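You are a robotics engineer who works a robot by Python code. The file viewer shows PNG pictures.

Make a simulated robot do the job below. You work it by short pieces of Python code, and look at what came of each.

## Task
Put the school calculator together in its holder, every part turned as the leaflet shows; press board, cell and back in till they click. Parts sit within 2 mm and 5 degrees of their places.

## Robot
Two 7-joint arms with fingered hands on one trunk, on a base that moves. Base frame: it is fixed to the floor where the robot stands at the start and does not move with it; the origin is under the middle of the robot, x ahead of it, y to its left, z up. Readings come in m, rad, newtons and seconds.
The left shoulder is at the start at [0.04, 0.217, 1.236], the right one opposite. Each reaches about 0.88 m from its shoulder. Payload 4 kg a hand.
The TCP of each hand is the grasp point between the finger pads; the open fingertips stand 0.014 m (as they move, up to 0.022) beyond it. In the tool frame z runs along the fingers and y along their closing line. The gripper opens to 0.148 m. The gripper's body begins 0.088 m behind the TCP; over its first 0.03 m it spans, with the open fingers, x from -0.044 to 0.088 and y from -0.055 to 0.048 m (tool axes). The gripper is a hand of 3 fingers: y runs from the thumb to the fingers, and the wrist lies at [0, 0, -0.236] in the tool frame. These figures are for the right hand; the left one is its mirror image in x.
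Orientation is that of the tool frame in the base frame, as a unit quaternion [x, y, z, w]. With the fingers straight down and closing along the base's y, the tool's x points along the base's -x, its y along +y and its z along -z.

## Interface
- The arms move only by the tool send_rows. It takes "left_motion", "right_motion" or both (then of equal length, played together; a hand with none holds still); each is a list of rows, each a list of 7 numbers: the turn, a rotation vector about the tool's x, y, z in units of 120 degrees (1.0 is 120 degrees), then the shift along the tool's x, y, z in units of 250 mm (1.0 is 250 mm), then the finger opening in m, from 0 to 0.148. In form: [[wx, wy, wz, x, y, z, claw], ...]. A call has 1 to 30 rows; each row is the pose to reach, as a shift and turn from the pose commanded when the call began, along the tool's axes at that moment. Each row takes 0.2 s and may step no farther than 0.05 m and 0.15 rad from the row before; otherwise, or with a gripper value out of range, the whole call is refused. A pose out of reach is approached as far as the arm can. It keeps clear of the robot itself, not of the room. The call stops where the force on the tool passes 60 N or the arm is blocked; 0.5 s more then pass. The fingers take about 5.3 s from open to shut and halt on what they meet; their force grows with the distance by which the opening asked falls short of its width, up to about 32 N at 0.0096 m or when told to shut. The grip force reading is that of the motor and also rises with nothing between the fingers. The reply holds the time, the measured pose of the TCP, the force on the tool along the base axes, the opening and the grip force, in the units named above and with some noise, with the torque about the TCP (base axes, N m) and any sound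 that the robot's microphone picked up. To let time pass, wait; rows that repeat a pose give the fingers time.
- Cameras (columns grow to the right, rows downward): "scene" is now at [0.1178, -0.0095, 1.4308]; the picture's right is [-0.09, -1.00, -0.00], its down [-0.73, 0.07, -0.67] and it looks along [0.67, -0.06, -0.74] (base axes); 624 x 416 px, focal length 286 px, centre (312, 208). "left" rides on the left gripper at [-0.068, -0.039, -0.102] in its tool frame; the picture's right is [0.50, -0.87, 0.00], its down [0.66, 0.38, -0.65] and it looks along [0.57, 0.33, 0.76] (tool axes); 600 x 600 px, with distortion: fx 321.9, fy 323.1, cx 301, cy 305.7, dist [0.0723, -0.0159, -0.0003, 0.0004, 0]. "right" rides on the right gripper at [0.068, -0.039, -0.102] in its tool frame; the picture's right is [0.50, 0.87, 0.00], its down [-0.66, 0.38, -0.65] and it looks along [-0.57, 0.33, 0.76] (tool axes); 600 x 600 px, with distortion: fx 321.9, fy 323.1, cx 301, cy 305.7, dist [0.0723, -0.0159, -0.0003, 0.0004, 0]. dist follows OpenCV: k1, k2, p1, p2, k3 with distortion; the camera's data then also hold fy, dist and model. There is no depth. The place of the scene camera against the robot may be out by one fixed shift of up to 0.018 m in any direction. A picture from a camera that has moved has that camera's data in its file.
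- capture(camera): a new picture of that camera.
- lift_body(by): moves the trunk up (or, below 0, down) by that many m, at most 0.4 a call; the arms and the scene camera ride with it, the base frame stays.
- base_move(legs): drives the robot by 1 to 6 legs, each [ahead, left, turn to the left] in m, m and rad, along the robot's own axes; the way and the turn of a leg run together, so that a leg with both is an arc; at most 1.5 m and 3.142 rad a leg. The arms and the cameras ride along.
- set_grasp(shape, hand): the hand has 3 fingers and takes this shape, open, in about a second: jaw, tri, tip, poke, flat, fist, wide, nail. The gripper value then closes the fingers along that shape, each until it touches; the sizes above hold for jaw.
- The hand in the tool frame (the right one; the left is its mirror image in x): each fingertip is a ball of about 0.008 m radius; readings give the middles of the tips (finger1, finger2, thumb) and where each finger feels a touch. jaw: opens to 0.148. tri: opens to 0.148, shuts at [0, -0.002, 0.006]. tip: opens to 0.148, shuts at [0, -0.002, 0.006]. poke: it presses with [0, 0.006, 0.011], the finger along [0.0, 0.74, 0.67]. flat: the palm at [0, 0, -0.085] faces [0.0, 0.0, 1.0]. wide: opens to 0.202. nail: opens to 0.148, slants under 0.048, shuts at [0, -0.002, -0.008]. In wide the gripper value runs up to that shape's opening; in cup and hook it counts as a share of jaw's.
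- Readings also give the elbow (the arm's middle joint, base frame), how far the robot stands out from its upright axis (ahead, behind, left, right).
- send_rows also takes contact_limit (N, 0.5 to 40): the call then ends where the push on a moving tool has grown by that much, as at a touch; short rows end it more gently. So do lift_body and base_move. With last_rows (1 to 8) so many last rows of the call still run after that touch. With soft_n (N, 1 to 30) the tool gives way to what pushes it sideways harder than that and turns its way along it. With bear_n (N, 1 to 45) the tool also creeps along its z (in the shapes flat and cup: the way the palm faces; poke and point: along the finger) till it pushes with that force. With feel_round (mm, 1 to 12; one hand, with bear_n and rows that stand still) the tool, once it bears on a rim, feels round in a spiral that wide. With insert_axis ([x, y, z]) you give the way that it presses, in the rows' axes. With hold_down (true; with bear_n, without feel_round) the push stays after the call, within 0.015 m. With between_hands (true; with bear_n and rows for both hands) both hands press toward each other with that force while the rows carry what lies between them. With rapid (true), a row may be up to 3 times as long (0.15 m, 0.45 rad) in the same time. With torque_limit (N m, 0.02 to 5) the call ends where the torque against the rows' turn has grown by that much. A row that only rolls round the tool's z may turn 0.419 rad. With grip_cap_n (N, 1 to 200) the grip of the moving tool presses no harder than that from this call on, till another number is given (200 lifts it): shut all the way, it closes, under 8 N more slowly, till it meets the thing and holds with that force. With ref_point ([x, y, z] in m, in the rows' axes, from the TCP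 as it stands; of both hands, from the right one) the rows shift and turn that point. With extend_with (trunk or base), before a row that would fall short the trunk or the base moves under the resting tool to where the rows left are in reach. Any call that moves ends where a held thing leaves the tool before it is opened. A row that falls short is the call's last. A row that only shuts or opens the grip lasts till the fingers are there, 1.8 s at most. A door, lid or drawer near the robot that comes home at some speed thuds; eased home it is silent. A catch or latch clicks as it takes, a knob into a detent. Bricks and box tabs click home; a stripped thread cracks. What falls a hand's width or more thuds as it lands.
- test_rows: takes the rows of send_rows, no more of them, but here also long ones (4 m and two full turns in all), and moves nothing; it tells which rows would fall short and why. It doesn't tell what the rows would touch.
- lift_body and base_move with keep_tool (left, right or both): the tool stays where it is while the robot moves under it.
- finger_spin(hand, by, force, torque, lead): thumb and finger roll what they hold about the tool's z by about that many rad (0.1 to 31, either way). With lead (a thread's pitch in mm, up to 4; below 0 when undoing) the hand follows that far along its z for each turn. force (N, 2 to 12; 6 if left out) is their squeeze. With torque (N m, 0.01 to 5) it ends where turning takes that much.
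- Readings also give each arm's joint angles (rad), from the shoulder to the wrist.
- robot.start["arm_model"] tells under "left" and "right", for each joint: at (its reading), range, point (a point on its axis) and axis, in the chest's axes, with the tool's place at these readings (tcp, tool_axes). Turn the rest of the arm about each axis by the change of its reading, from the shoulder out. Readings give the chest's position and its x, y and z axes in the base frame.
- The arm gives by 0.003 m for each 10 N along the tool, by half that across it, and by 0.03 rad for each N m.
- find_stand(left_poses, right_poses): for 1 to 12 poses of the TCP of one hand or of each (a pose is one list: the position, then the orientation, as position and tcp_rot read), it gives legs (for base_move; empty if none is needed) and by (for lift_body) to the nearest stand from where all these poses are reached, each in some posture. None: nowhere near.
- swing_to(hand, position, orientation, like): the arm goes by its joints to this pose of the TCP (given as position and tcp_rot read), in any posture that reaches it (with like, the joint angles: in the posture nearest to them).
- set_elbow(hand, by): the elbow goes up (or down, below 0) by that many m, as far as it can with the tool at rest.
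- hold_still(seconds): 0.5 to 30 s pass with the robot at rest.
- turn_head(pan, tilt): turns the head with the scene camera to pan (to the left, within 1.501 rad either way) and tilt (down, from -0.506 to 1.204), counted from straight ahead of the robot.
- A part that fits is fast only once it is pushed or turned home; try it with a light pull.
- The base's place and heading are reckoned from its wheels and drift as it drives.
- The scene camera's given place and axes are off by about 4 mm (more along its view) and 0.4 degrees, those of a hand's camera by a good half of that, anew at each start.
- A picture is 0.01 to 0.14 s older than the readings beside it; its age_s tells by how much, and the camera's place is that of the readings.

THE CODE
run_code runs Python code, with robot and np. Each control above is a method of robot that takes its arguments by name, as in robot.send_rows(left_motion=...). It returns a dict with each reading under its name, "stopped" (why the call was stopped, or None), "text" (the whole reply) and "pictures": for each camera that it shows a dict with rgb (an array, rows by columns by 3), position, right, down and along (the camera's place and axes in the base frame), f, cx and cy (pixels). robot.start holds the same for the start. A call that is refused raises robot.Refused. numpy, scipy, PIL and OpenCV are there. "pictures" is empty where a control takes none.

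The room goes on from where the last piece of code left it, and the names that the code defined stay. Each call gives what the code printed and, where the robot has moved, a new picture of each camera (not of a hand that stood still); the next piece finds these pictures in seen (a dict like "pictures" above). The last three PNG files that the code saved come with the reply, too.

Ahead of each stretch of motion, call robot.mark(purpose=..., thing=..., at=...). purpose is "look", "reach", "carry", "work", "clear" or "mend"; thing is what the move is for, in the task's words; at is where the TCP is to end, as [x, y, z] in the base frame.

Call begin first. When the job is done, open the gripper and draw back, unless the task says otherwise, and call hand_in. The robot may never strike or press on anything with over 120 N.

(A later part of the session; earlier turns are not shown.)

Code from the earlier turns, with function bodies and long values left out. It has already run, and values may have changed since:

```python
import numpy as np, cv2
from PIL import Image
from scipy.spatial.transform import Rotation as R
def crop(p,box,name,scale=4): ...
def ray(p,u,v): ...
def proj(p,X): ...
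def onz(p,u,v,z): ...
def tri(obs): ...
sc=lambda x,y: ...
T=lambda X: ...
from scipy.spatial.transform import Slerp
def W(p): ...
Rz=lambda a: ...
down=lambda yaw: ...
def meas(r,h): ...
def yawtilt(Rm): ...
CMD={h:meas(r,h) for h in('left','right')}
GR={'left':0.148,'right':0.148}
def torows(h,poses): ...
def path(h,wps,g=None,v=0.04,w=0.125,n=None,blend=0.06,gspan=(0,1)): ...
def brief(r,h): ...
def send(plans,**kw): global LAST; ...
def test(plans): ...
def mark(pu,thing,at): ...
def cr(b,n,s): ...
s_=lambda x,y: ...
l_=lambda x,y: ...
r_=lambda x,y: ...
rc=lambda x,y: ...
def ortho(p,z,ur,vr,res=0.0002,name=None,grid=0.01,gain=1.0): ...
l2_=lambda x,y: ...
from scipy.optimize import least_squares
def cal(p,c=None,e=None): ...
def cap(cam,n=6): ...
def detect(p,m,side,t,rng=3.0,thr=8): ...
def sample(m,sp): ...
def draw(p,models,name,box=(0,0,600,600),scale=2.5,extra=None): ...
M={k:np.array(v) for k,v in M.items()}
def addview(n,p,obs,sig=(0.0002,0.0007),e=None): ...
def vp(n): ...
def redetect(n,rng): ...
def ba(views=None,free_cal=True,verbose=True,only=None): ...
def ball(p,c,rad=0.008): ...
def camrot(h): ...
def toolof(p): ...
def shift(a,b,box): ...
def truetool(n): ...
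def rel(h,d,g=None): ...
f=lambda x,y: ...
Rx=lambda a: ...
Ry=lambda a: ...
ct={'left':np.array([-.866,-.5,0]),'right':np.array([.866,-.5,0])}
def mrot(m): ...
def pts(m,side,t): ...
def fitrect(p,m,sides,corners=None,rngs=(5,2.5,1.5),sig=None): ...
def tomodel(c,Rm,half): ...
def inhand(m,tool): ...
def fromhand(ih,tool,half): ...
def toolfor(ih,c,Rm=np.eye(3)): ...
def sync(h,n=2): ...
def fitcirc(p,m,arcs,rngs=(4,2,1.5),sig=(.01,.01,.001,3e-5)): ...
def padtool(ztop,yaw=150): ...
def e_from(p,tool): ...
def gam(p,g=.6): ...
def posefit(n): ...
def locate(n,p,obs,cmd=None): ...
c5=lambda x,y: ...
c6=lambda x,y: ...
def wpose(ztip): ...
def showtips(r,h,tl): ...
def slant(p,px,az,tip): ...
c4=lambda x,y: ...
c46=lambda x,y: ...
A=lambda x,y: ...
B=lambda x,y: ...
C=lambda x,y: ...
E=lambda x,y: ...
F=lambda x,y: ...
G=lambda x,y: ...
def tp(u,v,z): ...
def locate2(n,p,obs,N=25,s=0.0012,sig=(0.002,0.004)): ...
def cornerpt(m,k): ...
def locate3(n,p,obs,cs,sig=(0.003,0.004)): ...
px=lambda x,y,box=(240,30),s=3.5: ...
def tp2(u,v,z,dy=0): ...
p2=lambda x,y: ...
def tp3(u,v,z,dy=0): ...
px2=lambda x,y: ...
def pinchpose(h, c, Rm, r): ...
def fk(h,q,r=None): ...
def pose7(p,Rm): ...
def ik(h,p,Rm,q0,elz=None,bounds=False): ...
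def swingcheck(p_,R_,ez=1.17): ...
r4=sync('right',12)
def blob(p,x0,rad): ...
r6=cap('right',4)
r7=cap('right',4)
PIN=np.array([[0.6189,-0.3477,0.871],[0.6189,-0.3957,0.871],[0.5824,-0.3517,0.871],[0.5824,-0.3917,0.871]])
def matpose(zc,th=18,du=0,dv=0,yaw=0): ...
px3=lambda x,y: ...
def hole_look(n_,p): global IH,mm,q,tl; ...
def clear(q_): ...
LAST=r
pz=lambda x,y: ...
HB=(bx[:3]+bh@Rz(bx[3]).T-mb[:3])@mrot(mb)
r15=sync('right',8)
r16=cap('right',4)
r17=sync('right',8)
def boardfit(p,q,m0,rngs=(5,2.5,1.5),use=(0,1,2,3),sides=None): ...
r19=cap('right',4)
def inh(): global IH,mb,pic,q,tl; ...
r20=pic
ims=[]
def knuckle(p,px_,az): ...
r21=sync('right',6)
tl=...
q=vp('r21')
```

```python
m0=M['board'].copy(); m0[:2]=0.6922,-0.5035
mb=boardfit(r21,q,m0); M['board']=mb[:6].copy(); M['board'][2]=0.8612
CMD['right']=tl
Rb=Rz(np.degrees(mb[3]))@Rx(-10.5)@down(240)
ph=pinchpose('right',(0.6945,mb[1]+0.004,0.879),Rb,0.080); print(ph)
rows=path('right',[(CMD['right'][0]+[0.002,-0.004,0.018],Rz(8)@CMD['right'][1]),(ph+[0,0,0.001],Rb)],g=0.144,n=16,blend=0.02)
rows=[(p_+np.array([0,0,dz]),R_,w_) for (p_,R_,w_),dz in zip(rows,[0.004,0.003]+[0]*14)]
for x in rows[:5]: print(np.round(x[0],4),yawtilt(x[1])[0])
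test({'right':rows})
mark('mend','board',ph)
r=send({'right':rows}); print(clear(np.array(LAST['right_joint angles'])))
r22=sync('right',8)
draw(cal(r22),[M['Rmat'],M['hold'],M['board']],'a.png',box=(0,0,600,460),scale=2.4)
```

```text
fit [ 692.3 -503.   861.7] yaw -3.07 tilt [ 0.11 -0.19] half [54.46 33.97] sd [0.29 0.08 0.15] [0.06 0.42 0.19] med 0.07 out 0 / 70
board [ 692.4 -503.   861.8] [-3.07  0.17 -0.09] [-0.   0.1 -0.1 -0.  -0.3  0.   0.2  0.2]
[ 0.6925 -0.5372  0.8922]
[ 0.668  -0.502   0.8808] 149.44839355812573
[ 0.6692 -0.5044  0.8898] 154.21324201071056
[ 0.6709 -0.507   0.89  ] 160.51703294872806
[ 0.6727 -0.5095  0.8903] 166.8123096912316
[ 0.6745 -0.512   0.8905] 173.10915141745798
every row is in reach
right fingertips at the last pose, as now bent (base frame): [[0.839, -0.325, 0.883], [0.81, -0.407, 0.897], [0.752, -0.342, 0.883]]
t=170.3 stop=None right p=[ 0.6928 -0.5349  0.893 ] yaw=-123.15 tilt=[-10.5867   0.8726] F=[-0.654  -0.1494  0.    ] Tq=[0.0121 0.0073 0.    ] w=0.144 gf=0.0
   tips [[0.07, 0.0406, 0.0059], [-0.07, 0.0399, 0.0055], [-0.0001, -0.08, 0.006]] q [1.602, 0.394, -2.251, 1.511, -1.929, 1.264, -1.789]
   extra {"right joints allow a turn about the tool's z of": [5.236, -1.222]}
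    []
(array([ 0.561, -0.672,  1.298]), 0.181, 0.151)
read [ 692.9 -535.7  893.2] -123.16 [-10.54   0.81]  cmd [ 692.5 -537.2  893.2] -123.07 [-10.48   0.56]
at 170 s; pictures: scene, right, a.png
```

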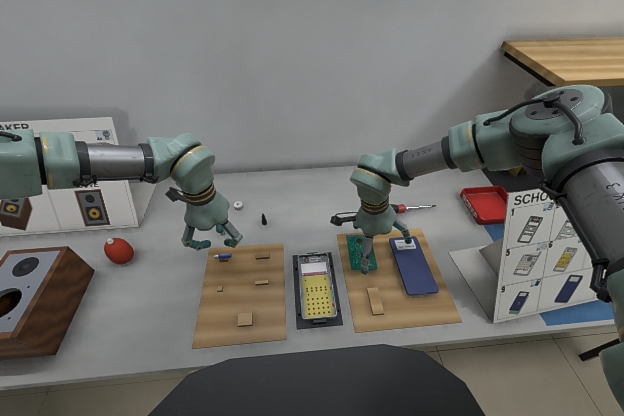

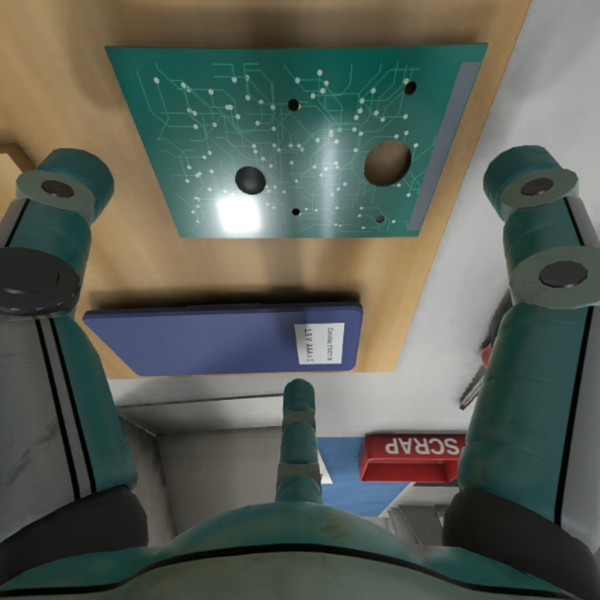

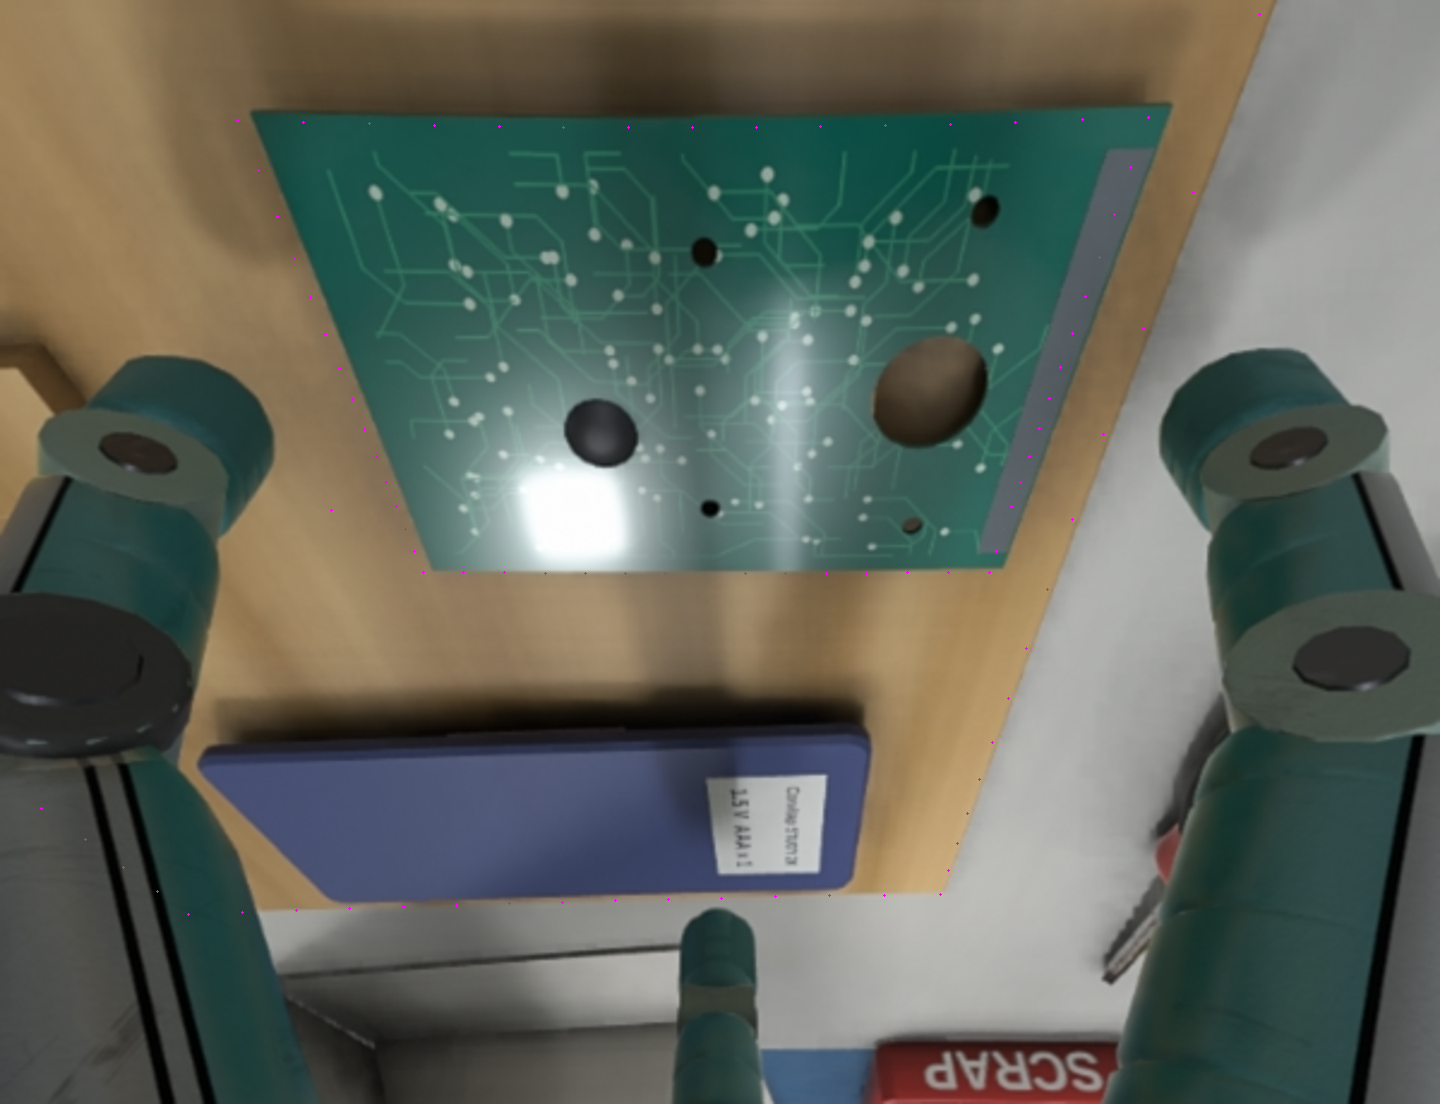

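```python
M['board'][2]=0.8615
ob={'board':['n','l','r','f']}
tl=locate3('r22',r22,ob,[('board','nl',pz(252,111)),('board','fl',pz(1172,103)),('board','nr',pz(432,571)),('board','fr',pz(1003,568))],sig=(0.003,0.002)); q=vp('r22')
showtips(LAST,'right',tl)
mR=M['Rmat'].copy(); d=detect(q,mR,'f',np.linspace(0.2,0.8,10),6)
print([np.round(onz(q,x,y,0.8526)[:2]*1000,1).tolist() for x,y in d[:,1:3]])
for x,az in (((57,188),-np.pi/2),((536.5,186),np.pi/6)):
    k=knuckle(r22,blob(r22,x,19),az); print(k,np.degrees(np.arctan2(k[0]-80.4,6-k[1])))
ex=np.concatenate([ball(q,tl[0]+tl[1]@np.array(t)) for t in LAST['right_fingertips']])
draw(q,[M['Rmat'],M['board']],'a.png',box=(0,0,600,460),scale=2.4,extra=ex)
crop(r22,(70,280,400,390),'b.png',4.3)
```

```text
corner res [-0.4 -0.1  0.2  0.6  0.3 -0.8 -0.  -0.1]
r22 inliers 55 / 56 [-2.2  0.4  1.1 -0.1 -0.9  1.5]
true tool [ 690.5 -536.7  892.9] -123.25 [-10.55   0.8 ]
[ 762.7312 -502.1974  879.4149] None
[ 685.5366 -616.7445  902.232 ] None
[ 623.4428 -494.6525  879.8674] None
[[760.2, -545.3], [760.2, -537.2], [760.2, -529.1], [760.2, -521.0], [760.3, -512.9], [760.3, -504.8], [760.3, -496.7], [760.3, -488.6], [760.3, -480.5], [760.3, -472.5]]
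(np.float64(75.91157729260884), np.float64(-17.653165676290204)) -10.7446899292126
(np.float64(76.49958660912601), np.float64(-17.858582422868878)) -9.284611897133914
at 170 s; pictures: a.png, b.png
```

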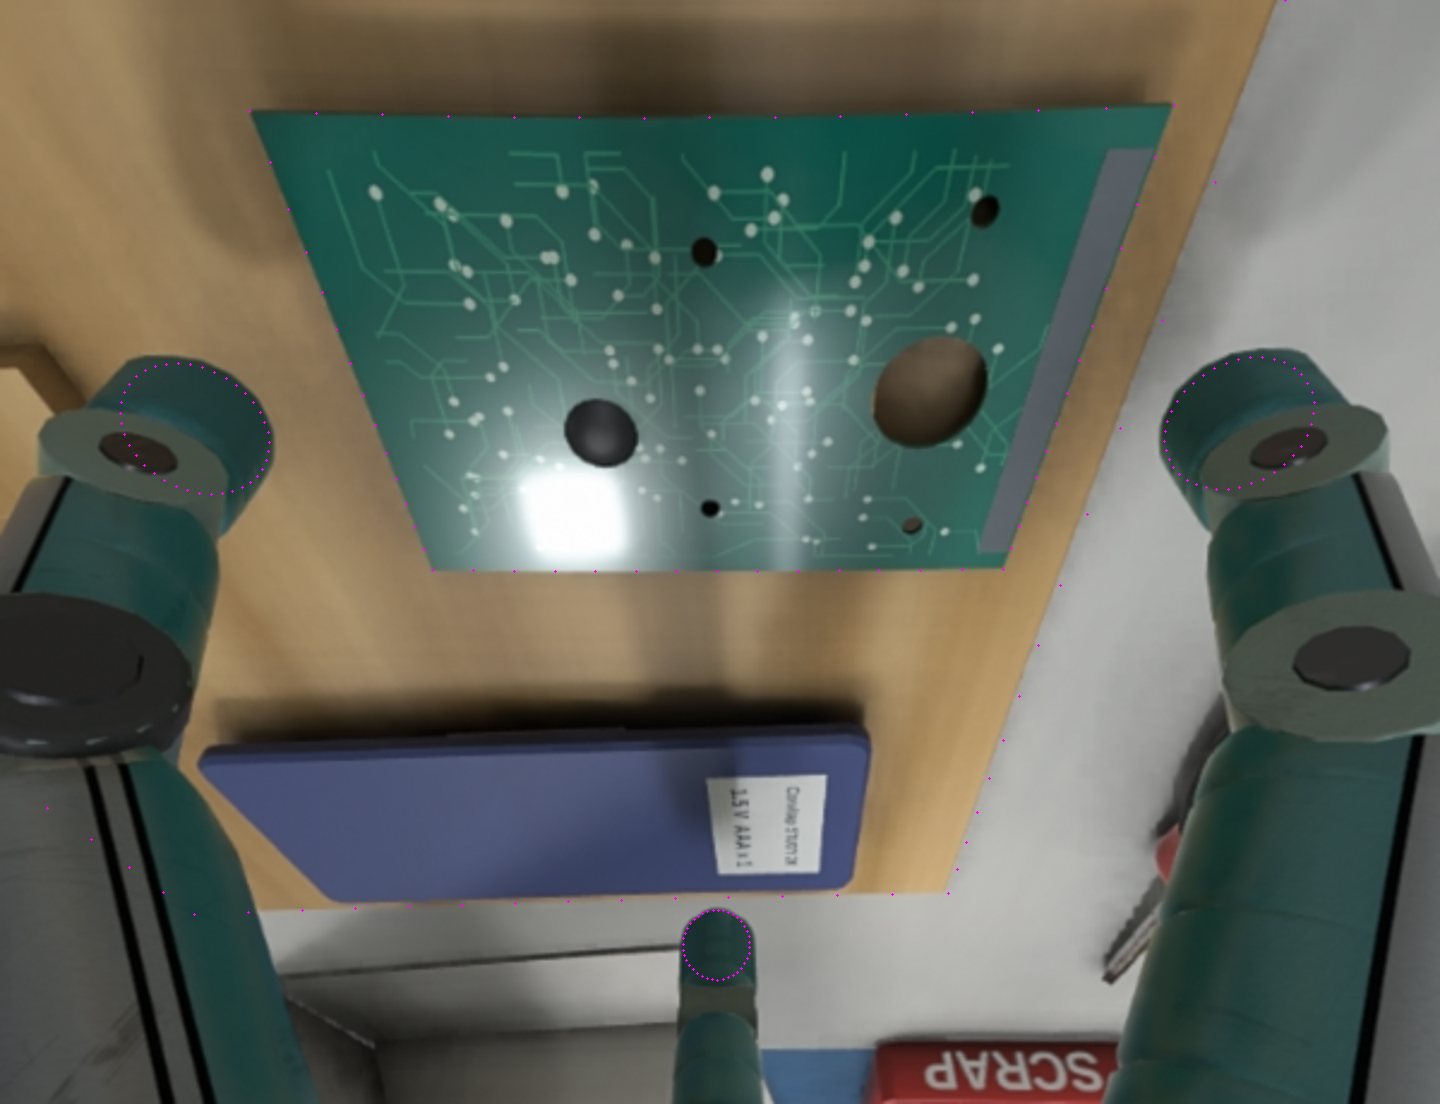

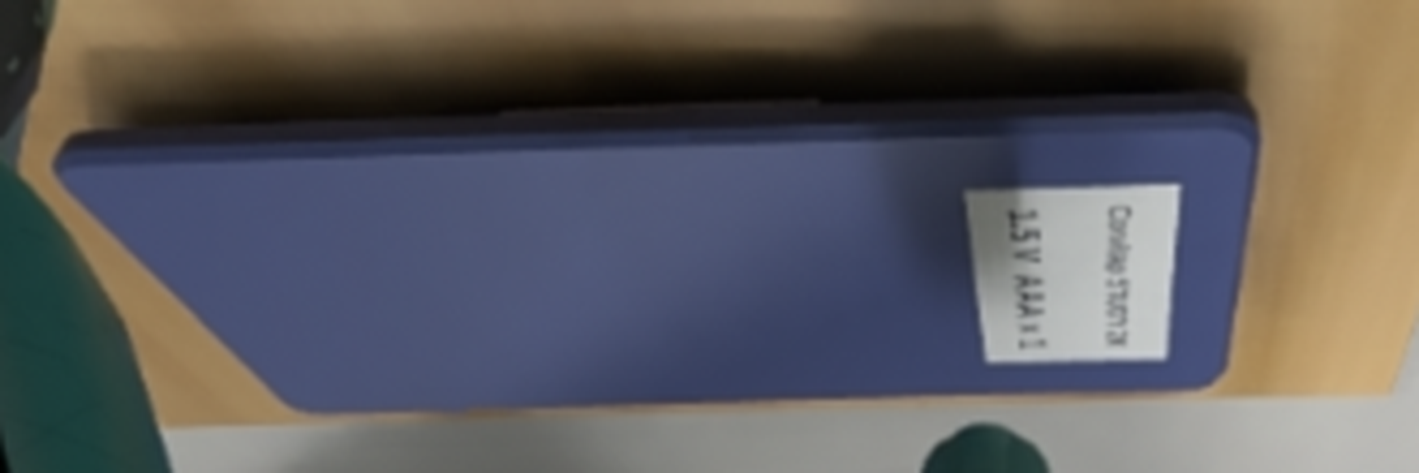

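```python
CMD['right']=tl; yb=np.degrees(M['board'][3]); cb=M['board'][:3].copy()
def bp(du,z,w,r_=None):
    c=cb+Rz(yb)@np.array([du,0,0]); c[2]=z
    return (pinchpose('right',c,Rb,(w/2+0.008) if r_ is None else r_),Rb,w)
mark('mend','board',bp(0.009,0.8606,0.133)[0])
rows=[bp(0.0012,0.875,0.144,0.074),bp(0.0018,0.868,0.141),bp(0.0022,0.8628,0.138),bp(0.0035,0.8612,0.135),bp(0.0065,0.8611,0.133),bp(0.009,0.8606,0.133)]
r=send({'right':rows})
r23=sync('right',6); q=cal(r23); tl=toolof(r23)
bs=['l',('r',-.9,-.8),('r',-.1,.9),('n',0.45,.9),('f',0.45,.9),('n',-.9,-.55),('f',-.9,-.55)]
m0=M['board'].copy(); m0[:3]=cb+Rz(yb)@np.array([0.009,0.001,0])
mb=boardfit(r23,q,m0,rngs=(9,5,2.5,1.5)); IH=inhand(mb,tl); showtips(LAST,'right',tl)
def rel_tips():
    for t in LAST['right_fingertips']: print('tip in board',np.round(IH[1].T@(np.array(t)-IH[0])*1000,1))
rel_tips()
```

```text
t=171.9 stop=None right p=[ 0.7011 -0.5384  0.8737] yaw=-122.74 tilt=[-10.6736   0.4294] F=[-0.2417 -0.147   1.    ] Tq=[0.0218 0.005  0.03  ] w=0.1317 gf=0.0
   tips [[0.0642, 0.0372, 0.006], [-0.0643, 0.0366, 0.0049], [0.0002, -0.0744, 0.0066]] q [1.555, 0.375, -2.251, 1.438, -1.929, 1.236, -1.82]
   extra {'right_touch': [None, None, [0.0048, -0.0806, 0.013]], "right joints allow a turn about the tool's z of": [5.236, -1.222]}
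    []
read [ 701.3 -538.5  874.1] -122.69 [-10.62   0.45]  cmd [ 699.5 -539.   873.3] -123.07 [-10.48   0.56]
fit [ 701.4 -503.3  862.3] yaw -3.31 tilt [0.02 0.18] half [54.46 33.97] sd [0.08 0.05 0.07] [0.07 0.11 0.15] med 0.05 out 0 / 94
board [ 701.4 -503.3  862.3] [-3.3   0.01  0.19] [-0.   0.3 -1.  -2.1  0.   0.3 -0.1  0.2]
[ 767.1864 -506.3372  861.4673] None
[ 697.3751 -612.062   882.9722] None
[ 638.6916 -500.0589  860.7082] [-2.7895  5.9185 -7.5993]
tip in board [65.8  0.8 -0.6]
tip in board [   2.1 -108.8   20.7]
tip in board [-62.8  -0.4  -1.8]
at 172 s; pictures: scene, right
```

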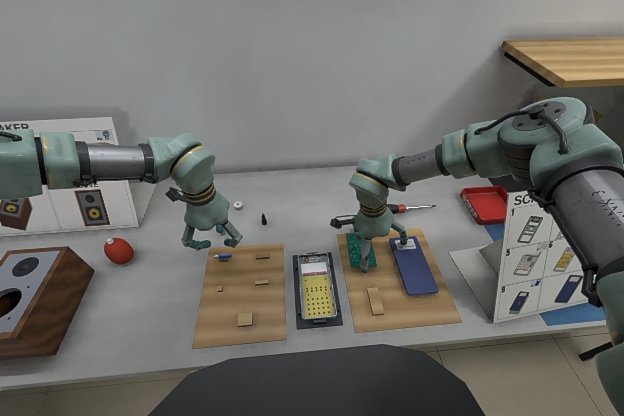

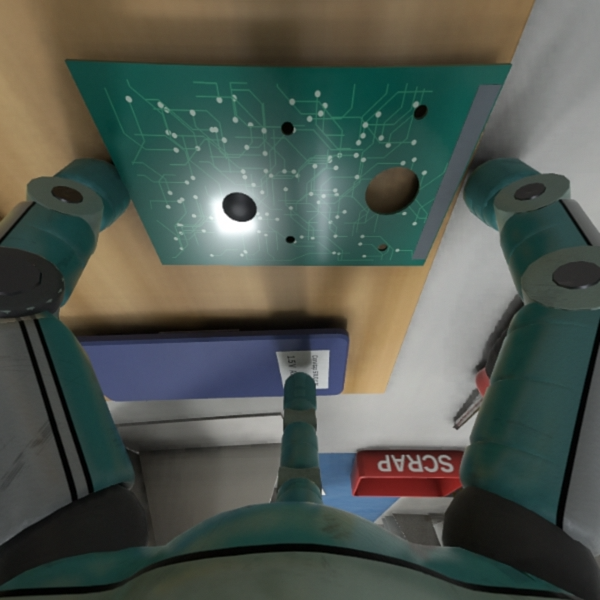

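```python
r=send({'right':[rel('right',[-0.0005,0.001,-0.0003],0.127),rel('right',[-0.0005,0.0015,-0.0004],0.121),rel('right',[-0.0005,0.0015,-0.0004],0.121)]},grip_cap_n=5)
def inh():
    global mb,IH,tl,q,pic
    pic=cap('right',4); q=cal(pic); tl=toolof(pic)
    mb=boardfit(pic,q,fromhand(IH,tl,M['board'][4:6]),use=(0,2,3)); IH=inhand(mb,tl); showtips(LAST,'right',tl); rel_tips()
inh()
```

```text
t=173.3 stop=None right p=[ 0.7021 -0.5368  0.8726] yaw=-122.58 tilt=[-10.4649   0.5001] F=[-0.6727 -1.0712  1.8   ] Tq=[0.0552 0.0998 0.06  ] w=0.1191 gf=2.2
   tips [[0.0584, 0.036, 0.0065], [-0.0535, 0.0305, 0.0072], [-0.0001, -0.0702, 0.0051]] q [1.553, 0.375, -2.251, 1.435, -1.925, 1.236, -1.826]
   extra {'right_touch': [[0.0561, 0.0313, 0.0058], None, [0.0034, -0.0684, 0.0066]], "right joints allow a turn about the tool's z of": [5.236, -1.222]}
    []
fit [ 702.8 -505.2  861.9] yaw -3.14 tilt [-0.51 -0.08] half [54.46 33.97] sd [0.09 0.08 0.08] [0.1  0.13 0.16] med 0.07 out 1 / 81
board [ 702.9 -505.2  862. ] [-3.32 -0.3   0.11] [-0.3 -0.5 -1.6 -0.3 -0.8  0.3 -0.5  0.1]
[ 762.6813 -509.7718  861.2729] [-5.1924  0.7166  0.6289]
[ 697.8445 -599.6179  877.8926] None
[ 641.7059 -501.6212  862.3499] [ 3.3858  1.6686 -1.8687]
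tip in board [59.9 -1.1 -0.6]
tip in board [  0.4 -94.6  15.4]
tip in board [-61.3   0.    0.3]
at 173 s; pictures: scene, right
```

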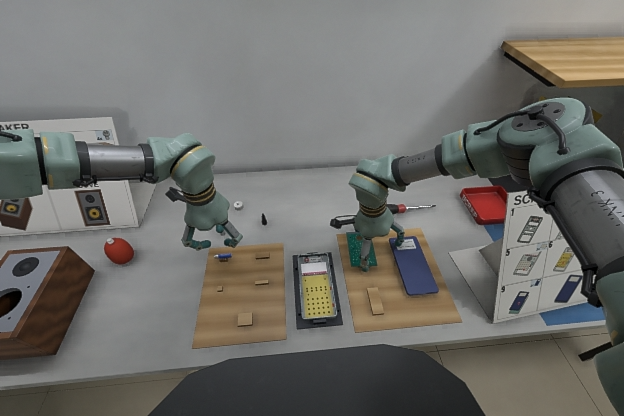

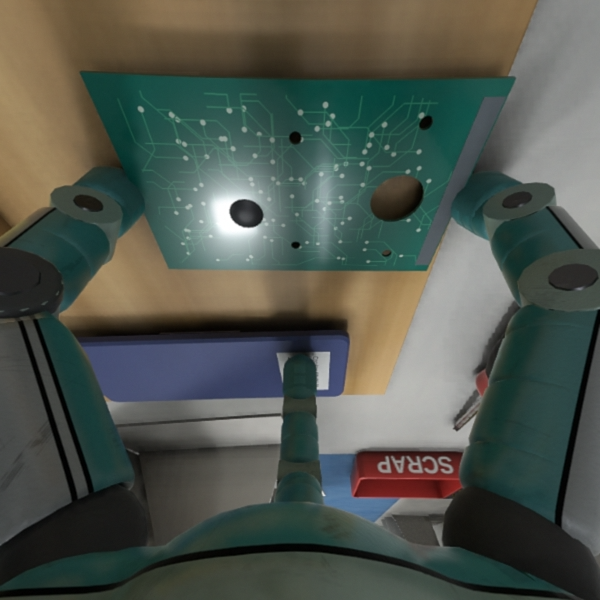

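```python
mark('carry','board',(0.583,-0.406,0.893))
r=send({'right':[rel('right',[0,0,z]) for z in (0.0015,0.0035,0.005)]})
inh()
```

```text
t=174.6 stop=None right p=[ 0.7014 -0.5371  0.878 ] yaw=-122.74 tilt=[-10.6313   0.3229] F=[ 0.5829 -0.142  -0.4   ] Tq=[-0.0024 -0.0097  0.    ] w=0.119 gf=1.7
   tips [[0.0584, 0.036, 0.0065], [-0.0542, 0.0315, 0.007], [-0.0001, -0.0702, 0.0051]] q [1.566, 0.377, -2.251, 1.449, -1.929, 1.241, -1.815]
   extra {'right_touch': [[0.0576, 0.0297, 0.0067], None, [0.003, -0.0649, 0.0057]], "right joints allow a turn about the tool's z of": [5.236, -1.222]}
    []
fit [ 703.8 -503.5  866.7] yaw -3.36 tilt [-2.17 -0.07] half [54.46 33.97] sd [0.08 0.05 0.07] [0.07 0.11 0.15] med 0.05 out 0 / 96
board [ 703.8 -503.5  866.7] [-3.35 -2.19 -0.11] [-0.  -0.   0.1  0.2  0.1  0.4  0.4 -3.2]
[ 763.3853 -508.7793  866.2986] [-5.7315  2.66   -0.6662]
[ 698.6547 -599.4667  883.1801] None
[ 642.4336 -500.2366  866.8742] [ 6.1307 -0.3749 -0.5783]
tip in board [59.8 -1.8 -0.7]
tip in board [  0.6 -96.7  12.8]
tip in board [-61.4  -0.3   0.4]
at 175 s; pictures: scene, right
```

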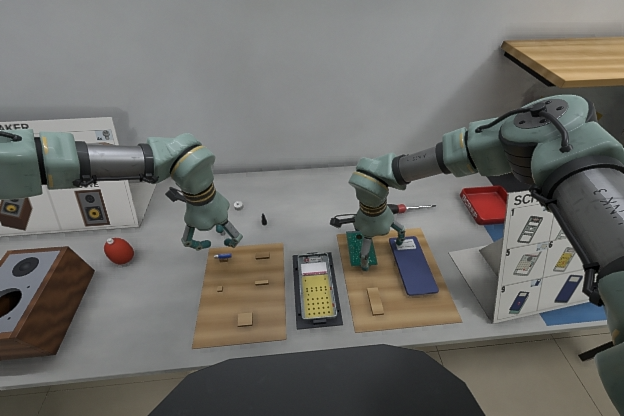

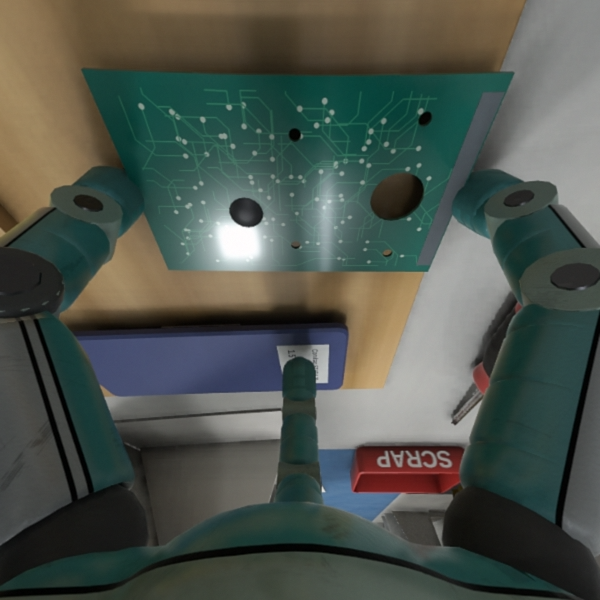

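```python
r=send({'right':[rel('right',[0,0,z]) for z in (0.005,0.013,0.019)]})
inh()
```

```text
t=175.8 stop=None right p=[ 0.7007 -0.5375  0.8975] yaw=-122.74 tilt=[-10.6313   0.3229] F=[ 0.7797 -0.6017 -0.9   ] Tq=[-0.0147  0.0242  0.01  ] w=0.1195 gf=1.5
   tips [[0.0584, 0.036, 0.0065], [-0.0542, 0.0315, 0.007], [-0.0001, -0.0702, 0.0051]] q [1.606, 0.389, -2.25, 1.487, -1.92, 1.265, -1.819]
   extra {'right_touch': [[0.0556, 0.0312, 0.006], None, [0.0024, -0.0636, 0.0062]], "right joints allow a turn about the tool's z of": [5.411, -1.222]}
    []
fit [ 702.4 -504.4  886.7] yaw -3.53 tilt [-3.11 -0.03] half [54.46 33.97] sd [0.08 0.06 0.07] [0.07 0.11 0.16] med 0.07 out 2 / 98
board [ 702.4 -504.4  886.7] [-3.53 -3.11  0.  ] [-0.  -0.1 -0.4  0.3 -0.1 -1.6  0.3 -3.4]
[ 762.1735 -509.4089  886.5844] [-5.5481  0.3377  0.4842]
[ 697.4751 -600.0744  903.7062] None
[ 641.2206 -500.8879  887.2508] [ 6.8955 -1.6557 -0.8547]
tip in board [59.9 -1.3 -0.4]
tip in board [  1.  -96.6  11.8]
tip in board [-61.3  -0.3   0.7]
at 176 s; pictures: scene, right
```

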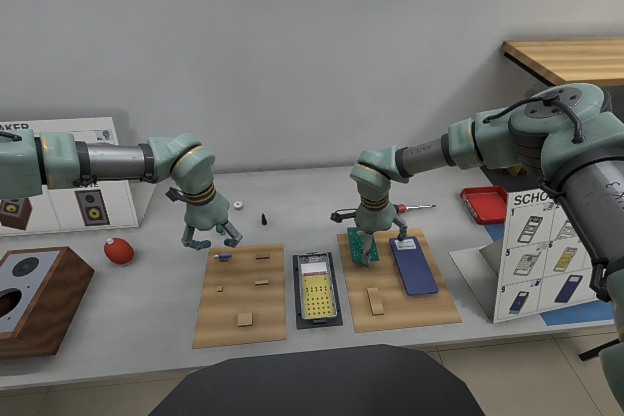

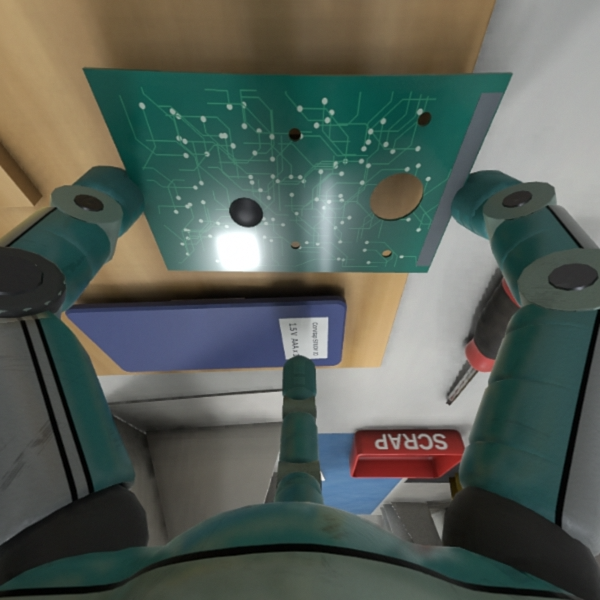

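```python
off=np.array([0.0006,0.0013+0.0003,-0.0007])
pT,RT=toolfor(IH,(0.5835,-0.3717,0.8790),Ry(3)@Rx(1.3)); pT=pT-off
p0,R0=CMD['right']; sl=Slerp([0,1],R.from_matrix([R0,RT])); print(p0,pT,yawtilt(RT))
rows=[]
for s_f,z,a in zip((0.15,0.42,0.69,0.92,1.0,1.0),(p0[2]+0.0015,p0[2]+0.003,p0[2]+0.003,pT[2]+0.0085,pT[2]+0.003,pT[2]),(0.1,0.3,0.55,0.85,1,1)):
    p_=p0+(pT-p0)*s_f; p_[2]=z; R_=sl(a).as_matrix(); rows.append((p_,R_,0.1245))
    print(np.round((p_+off+R_@np.array([0.061,0.0355,0.006]))*1000),np.round((p_+off+R_@np.array([0,-0.071,0.006]))*1000))
r=send({'right':rows})
r24=cap('right',3)
q=cal(r24); tl=toolof(r24)
draw(q,[fromhand(IH,tl,M['board'][4:6]),M['rimo'],M['rimi'],M['hold'],M['dispS'],M['matS'],M['Rmat']],'a.png',box=(0,0,600,400),scale=2.4,extra=PIN)
```

```text
[ 0.699  -0.5375  0.8969] [ 0.5834 -0.4071  0.8893] (np.float64(-119.07693716723936), array([-6.328 ,  2.9148]))
[ 745. -486.  885.] [ 622. -480.  886.]
[ 713. -450.  887.] [ 591. -445.  889.]
[ 681. -413.  886.] [ 559. -411.  890.]
[ 654. -382.  884.] [ 531. -382.  890.]
[ 644. -370.  879.] [ 522. -372.  885.]
[ 644. -370.  876.] [ 522. -372.  882.]
t=178.5 stop=None right p=[ 0.5844 -0.4082  0.8902] yaw=-119.08 tilt=[-6.4329  2.6936] F=[-0.1208 -0.0735  0.5   ] Tq=[0.0192 0.0365 0.    ] w=0.1251 gf=0.1
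   tips [[0.0598, 0.0343, 0.0057], [-0.0611, 0.0347, 0.0058], [-0.0001, -0.0702, 0.0051]] q [1.56, 0.227, -2.18, 1.803, -2.046, 1.285, -1.391]
   extra {"right joints allow a turn about the tool's z of": [5.061, -1.745]}
    []
at 179 s; pictures: scene, right, a.png
```

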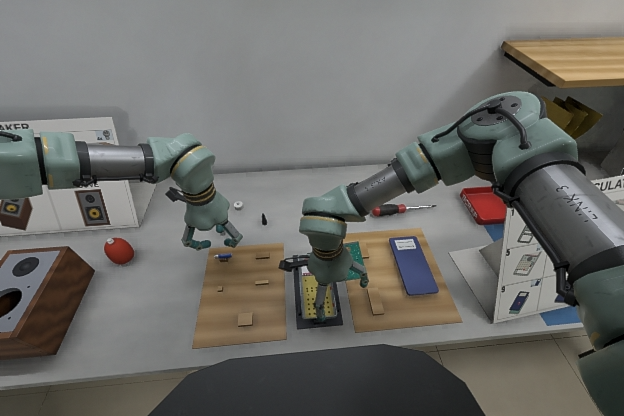

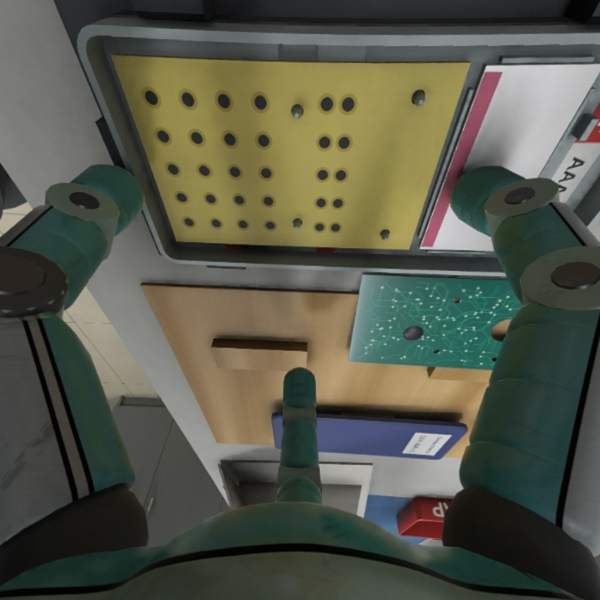

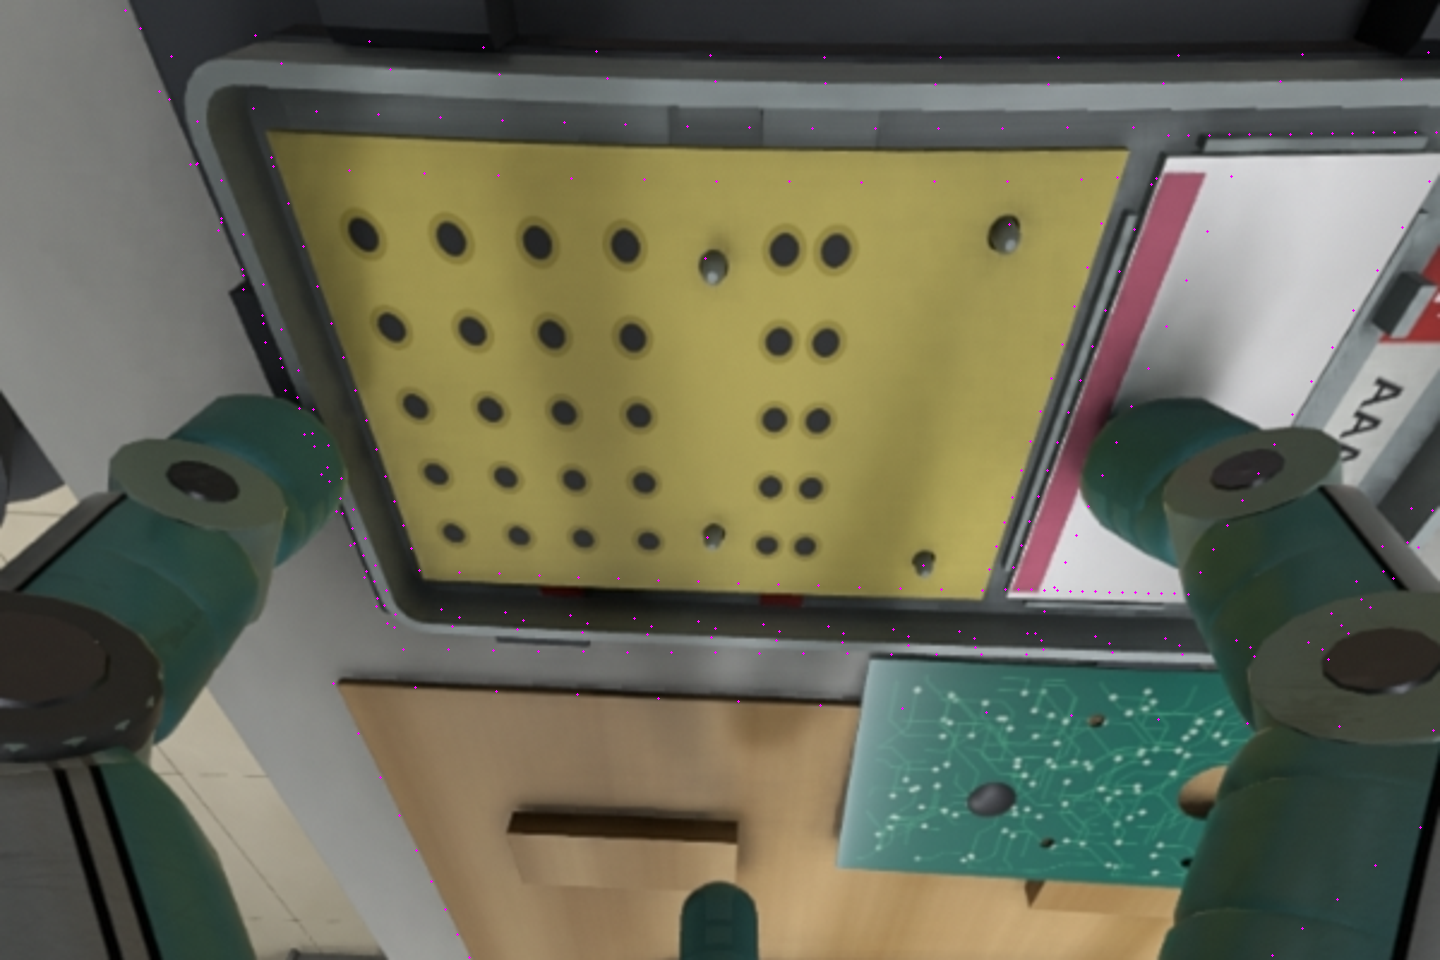

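```python
print(LAST['text'])
r24=cap('right',8); s4=cap('scene',6); l54=cap('left',8)
o24={'matS':['n','l','r','f'],'rimi':[('l',-.85,0.6),('r',-.85,0.5)],'dispS':[('l',-0.9,0.5),('n',0.2,0.9)],'Rmat':[('l',-.95,-.2),('n',0.2,0.95)]}
tl=locate3('r24',r24,o24,[('matS','nl',pz(267,131)),('matS','fl',pz(1130,151)),('matS','nr',pz(424,578)),('matS','fr',pz(982,599))],sig=(0.003,0.002)); q=vp('r24'); tl24=tl
print('cmd',CMD['right'][0])
hs=np.array([blob(r24,pz(*x),rad) for x,rad in (((1097,720),5),((1046,843),4),((1187,863),3))])
XB=np.r_[HB[[2,3,1]],[[-0.05446,0.034,0],[-0.05446,-0.034,0]]]; xs=np.r_[hs,[pz(871,659),pz(838,865)]]
s=least_squares(lambda x:(proj(q,x[:3]+XB@mrot(np.r_[x[:4],0,0,x[4:]]).T)-xs).ravel(),[0.67,-0.47,0.857,0,-0.1,0],x_scale=1e-3); print(s.x,s.fun.round(1))
mb=fitrect(q,np.r_[s.x[:4],M['board'][4:6],s.x[4:]],['n',('l',-.9,0.25),('r',-.9,0.6)],rngs=(2,1.5))
for c in('fl','fr','nl','nr'): print(c,cornerpt(mb,c))
draw(q,[mb,M['Rmat'],M['hold']],'a.png',box=(300,240,560,420),scale=5)
draw(cal(l54),[mb,M['Rmat'],M['hold']],'b.png',box=(320,370,520,500),scale=6)
```

```text
t: 178.5
left_position: [0.7172, 0.0204, 0.9453]
left_tcp_rot: [0.784, -0.62, -0.002, 0.0]
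left_ft_force: [0.2, 0.3, -0.2]
left_ft_torque: [-0.01, 0.02, 0.02]
left_width: 0.0355
left_grip_force: 0.0
left_shape: nail
left_fingertips: [[-0.0227, 0.0133, -0.0072], [0.0221, 0.0133, -0.0076], [0.0001, -0.0262, -0.0075]]
left_joint angles: [1.599, 0.553, -2.023, 1.583, -1.932, 1.34, 0.642]
left_elbow: [0.515, 0.1719, 1.3037]
right_position: [0.6644, -0.2583, 0.8902]
right_tcp_rot: [0.794, 0.605, -0.044, 0.042]
right_ft_force: [-0.1, -0.1, 0.5]
right_ft_torque: [0.01, 0.04, 0.0]
right_width: 0.1251
right_grip_force: 0.1
right_shape: jaw
right_fingertips: [[0.0598, 0.0343, 0.0057], [-0.0611, 0.0347, 0.0058], [-0.0001, -0.0702, 0.0051]]
right_joint angles: [1.56, 0.227, -2.18, 1.803, -2.046, 1.285, -1.391]
right_elbow: [0.701, -0.4603, 1.2869]
right joints allow a turn about the tool's z of: [5.061, -1.745]
trunk travel left (down, up): [-0.477, 0.028]
robot x, y, heading: [0.2479, -0.2814, 0.237]
stands out: [0.603, 0.276, 0.465, 0.342]
chest position: [0.2541, -0.2832, 1.3057]
chest axes: [[0.9724, 0.2333, -0.005], [-0.2333, 0.9724, -0.0006], [0.0047, 0.0018, 1.0]]
head pan, tilt: [-0.093, 0.826]
corner res [-0.1 -0.1 -0.2 -0.2  0.4  0.3 -0.1  0.2]
r24 inliers 122 / 140 [-0.6 -1.6 -1.4 -1.5  0.5  1. ]
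true tool [ 584.3 -407.4  889.6] -119.11 [-6.52  2.67]
cmd [ 0.5834 -0.4071  0.8893]
[ 0.6718 -0.4676  0.8563 -0.0055 -0.1564 -0.0129] [-0.3 -0.4 -0.1 -0.2  0.3  0.3  0.4  0.4 -0.4 -0.1]
fit [ 672.1 -472.8  851.3] yaw -1.10 tilt [-12.69   0.73] half [54.46 33.97] sd [1.46 8.41 7.56] [0.92 4.18 1.15] med 0.08 out 0 / 42
fl [ 0.7271 -0.4408  0.8434]
fr [ 0.7259 -0.5071  0.8583]
nl [ 0.6182 -0.4386  0.8443]
nr [ 0.617  -0.5049  0.8593]
at 179 s; pictures: a.png, b.png
```

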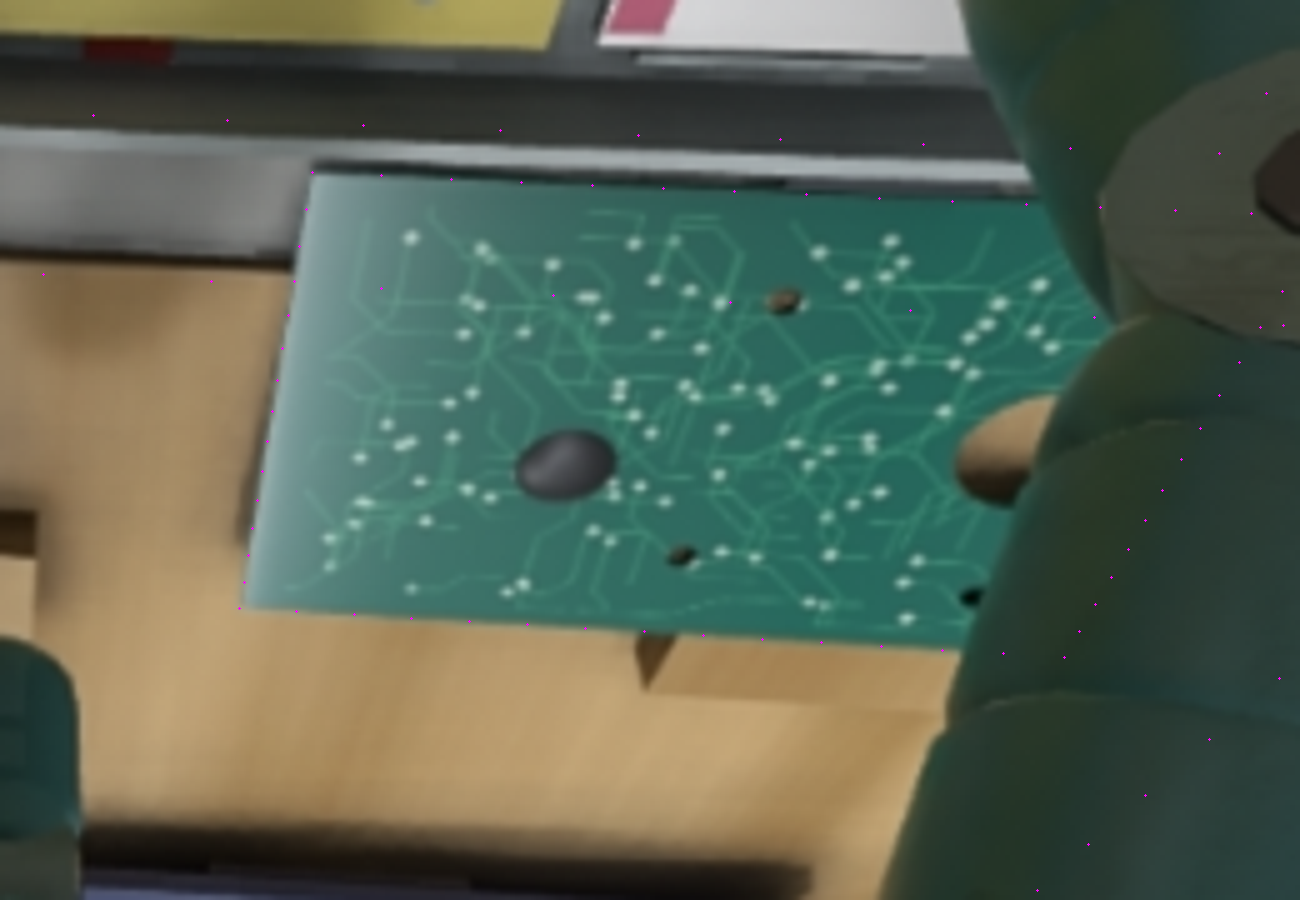

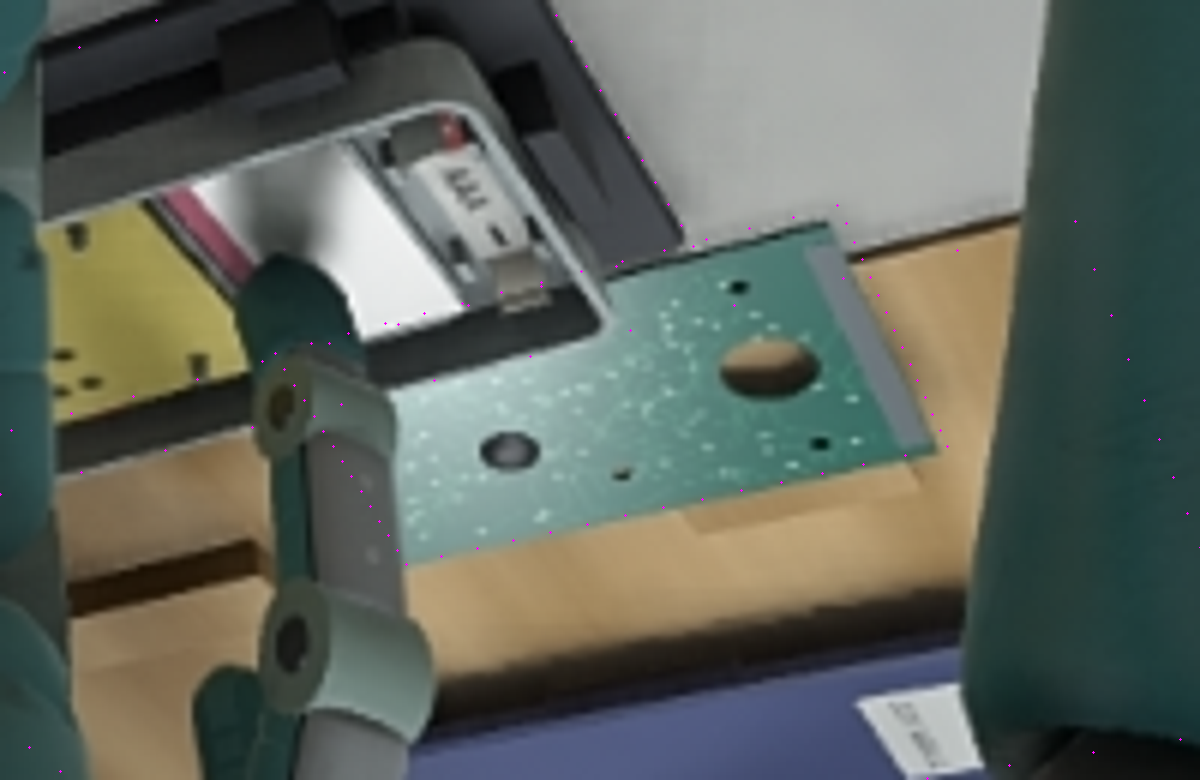

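```python
pl_=lambda x,y:px(x,y,(320,370),6)
XB2=np.r_[HB[[0,1,3]],[[0.05446,0.034,0],[0.05446,-0.034,0]]]; xs2=np.array([pl_(739,287),pl_(821,443),pl_(622,474),pl_(828,224),pl_(936,452)]); q2=cal(l54)
s=least_squares(lambda x:np.r_[(proj(q,x[:3]+XB@mrot(np.r_[x[:4],0,0,x[4:]]).T)-xs).ravel(),0.4*(proj(q2,x[:3]+XB2@mrot(np.r_[x[:4],0,0,x[4:]]).T)-xs2).ravel()],[0.67,-0.47,0.857,0,-0.1,0],x_scale=1e-3); print(s.x,s.fun.round(1))
mb=np.r_[s.x[:4],M['board'][4:6],s.x[4:]]
for c in('fl','fr','nl','nr'): print(c,cornerpt(mb,c))
CMD['right']=tl24
up=CMD['right'][0]+np.array([0.012,-0.004,0.025])
mark('mend','board',(0.725,-0.468,0.875))
r=send({'right':path('right',[(up,Rz(5)@CMD['right'][1])],g=0.14,n=3)})
r=robot.set_grasp(shape='nail',hand='right'); LAST=r; brief(r,'right'); GR['right']=0.148
Rn=Rx(-7)@down(270)
rows=path('right',[((0.67,-0.444,0.912),Rx(-7)@down(260)),((0.7245,-0.468,0.874),Rn)],g=0.022,n=20,blend=0.12)
r=send({'right':rows})
r25=sync('right',8)
draw(cal(r25),[mb,M['Rmat']],'a.png',box=(0,0,600,460),scale=2.4)
```

```text
[ 0.6715 -0.4668  0.8568 -0.0069 -0.1545 -0.0056] [-0.2 -0.7 -0.2 -0.3  0.3 -0.1  0.2  0.4 -0.8  0.2  0.5  0.3  0.4  0.1  0.5 -0.   0.8  0.4  0.8  0.1]
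fl [ 0.7262 -0.4336  0.852 ]
fr [ 0.7257 -0.5007  0.8624]
nl [ 0.6173 -0.4329  0.8512]
nr [ 0.6168 -0.5     0.8617]
t=179.7 stop=None right p=[ 0.5964 -0.4127  0.9149] yaw=-113.94 tilt=[-6.7531  2.3009] F=[ 0.1208  0.0735 -0.2   ] Tq=[0.0024 0.0097 0.06  ] w=0.1405 gf=0.0
   tips [[0.0668, 0.0388, 0.0064], [-0.0667, 0.0387, 0.0055], [-0.0002, -0.0775, 0.0062]] q [1.621, 0.234, -2.176, 1.806, -1.991, 1.295, -1.522]
   extra {"right joints allow a turn about the tool's z of": [5.061, -1.571]}
    []
t=180.6 stop=None right p=[ 0.5967 -0.4108  0.9149] yaw=-113.94 tilt=[-6.7531  2.3009] F=[-0.0972  0.0237 -0.2   ] Tq=[-0.0268  0.0168 -0.01  ] w=0.1476 gf=0.1
   tips [[0.0713, 0.0408, 0.0049], [-0.0708, 0.041, 0.0058], [0.0001, -0.0819, 0.0059]] q [1.621, 0.236, -2.176, 1.806, -1.991, 1.295, -1.524]
   extra {}
    []
t=185.2 stop=None right p=[ 0.7252 -0.4672  0.8746] yaw=-89.78 tilt=[-6.7701  0.0645] F=[-0.7773  0.1894  0.3   ] Tq=[0.0047 0.0194 0.    ] w=0.0262 gf=4.6
   tips [[0.0151, 0.0089, -0.0099], [-0.0156, 0.0095, -0.0099], [0.0002, -0.019, -0.0088]] q [1.532, 0.229, -2.229, 1.276, -1.798, 1.199, -2.435]
   extra {"right joints allow a turn about the tool's z of": [5.934, -0.524]}
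    []
read [ 725.5 -468.6  873.3] -89.71 [-6.68  0.06]  cmd [ 724.5 -468.   874. ] -90.0 [-7.  0.]
at 185 s; pictures: scene, right, a.png
```

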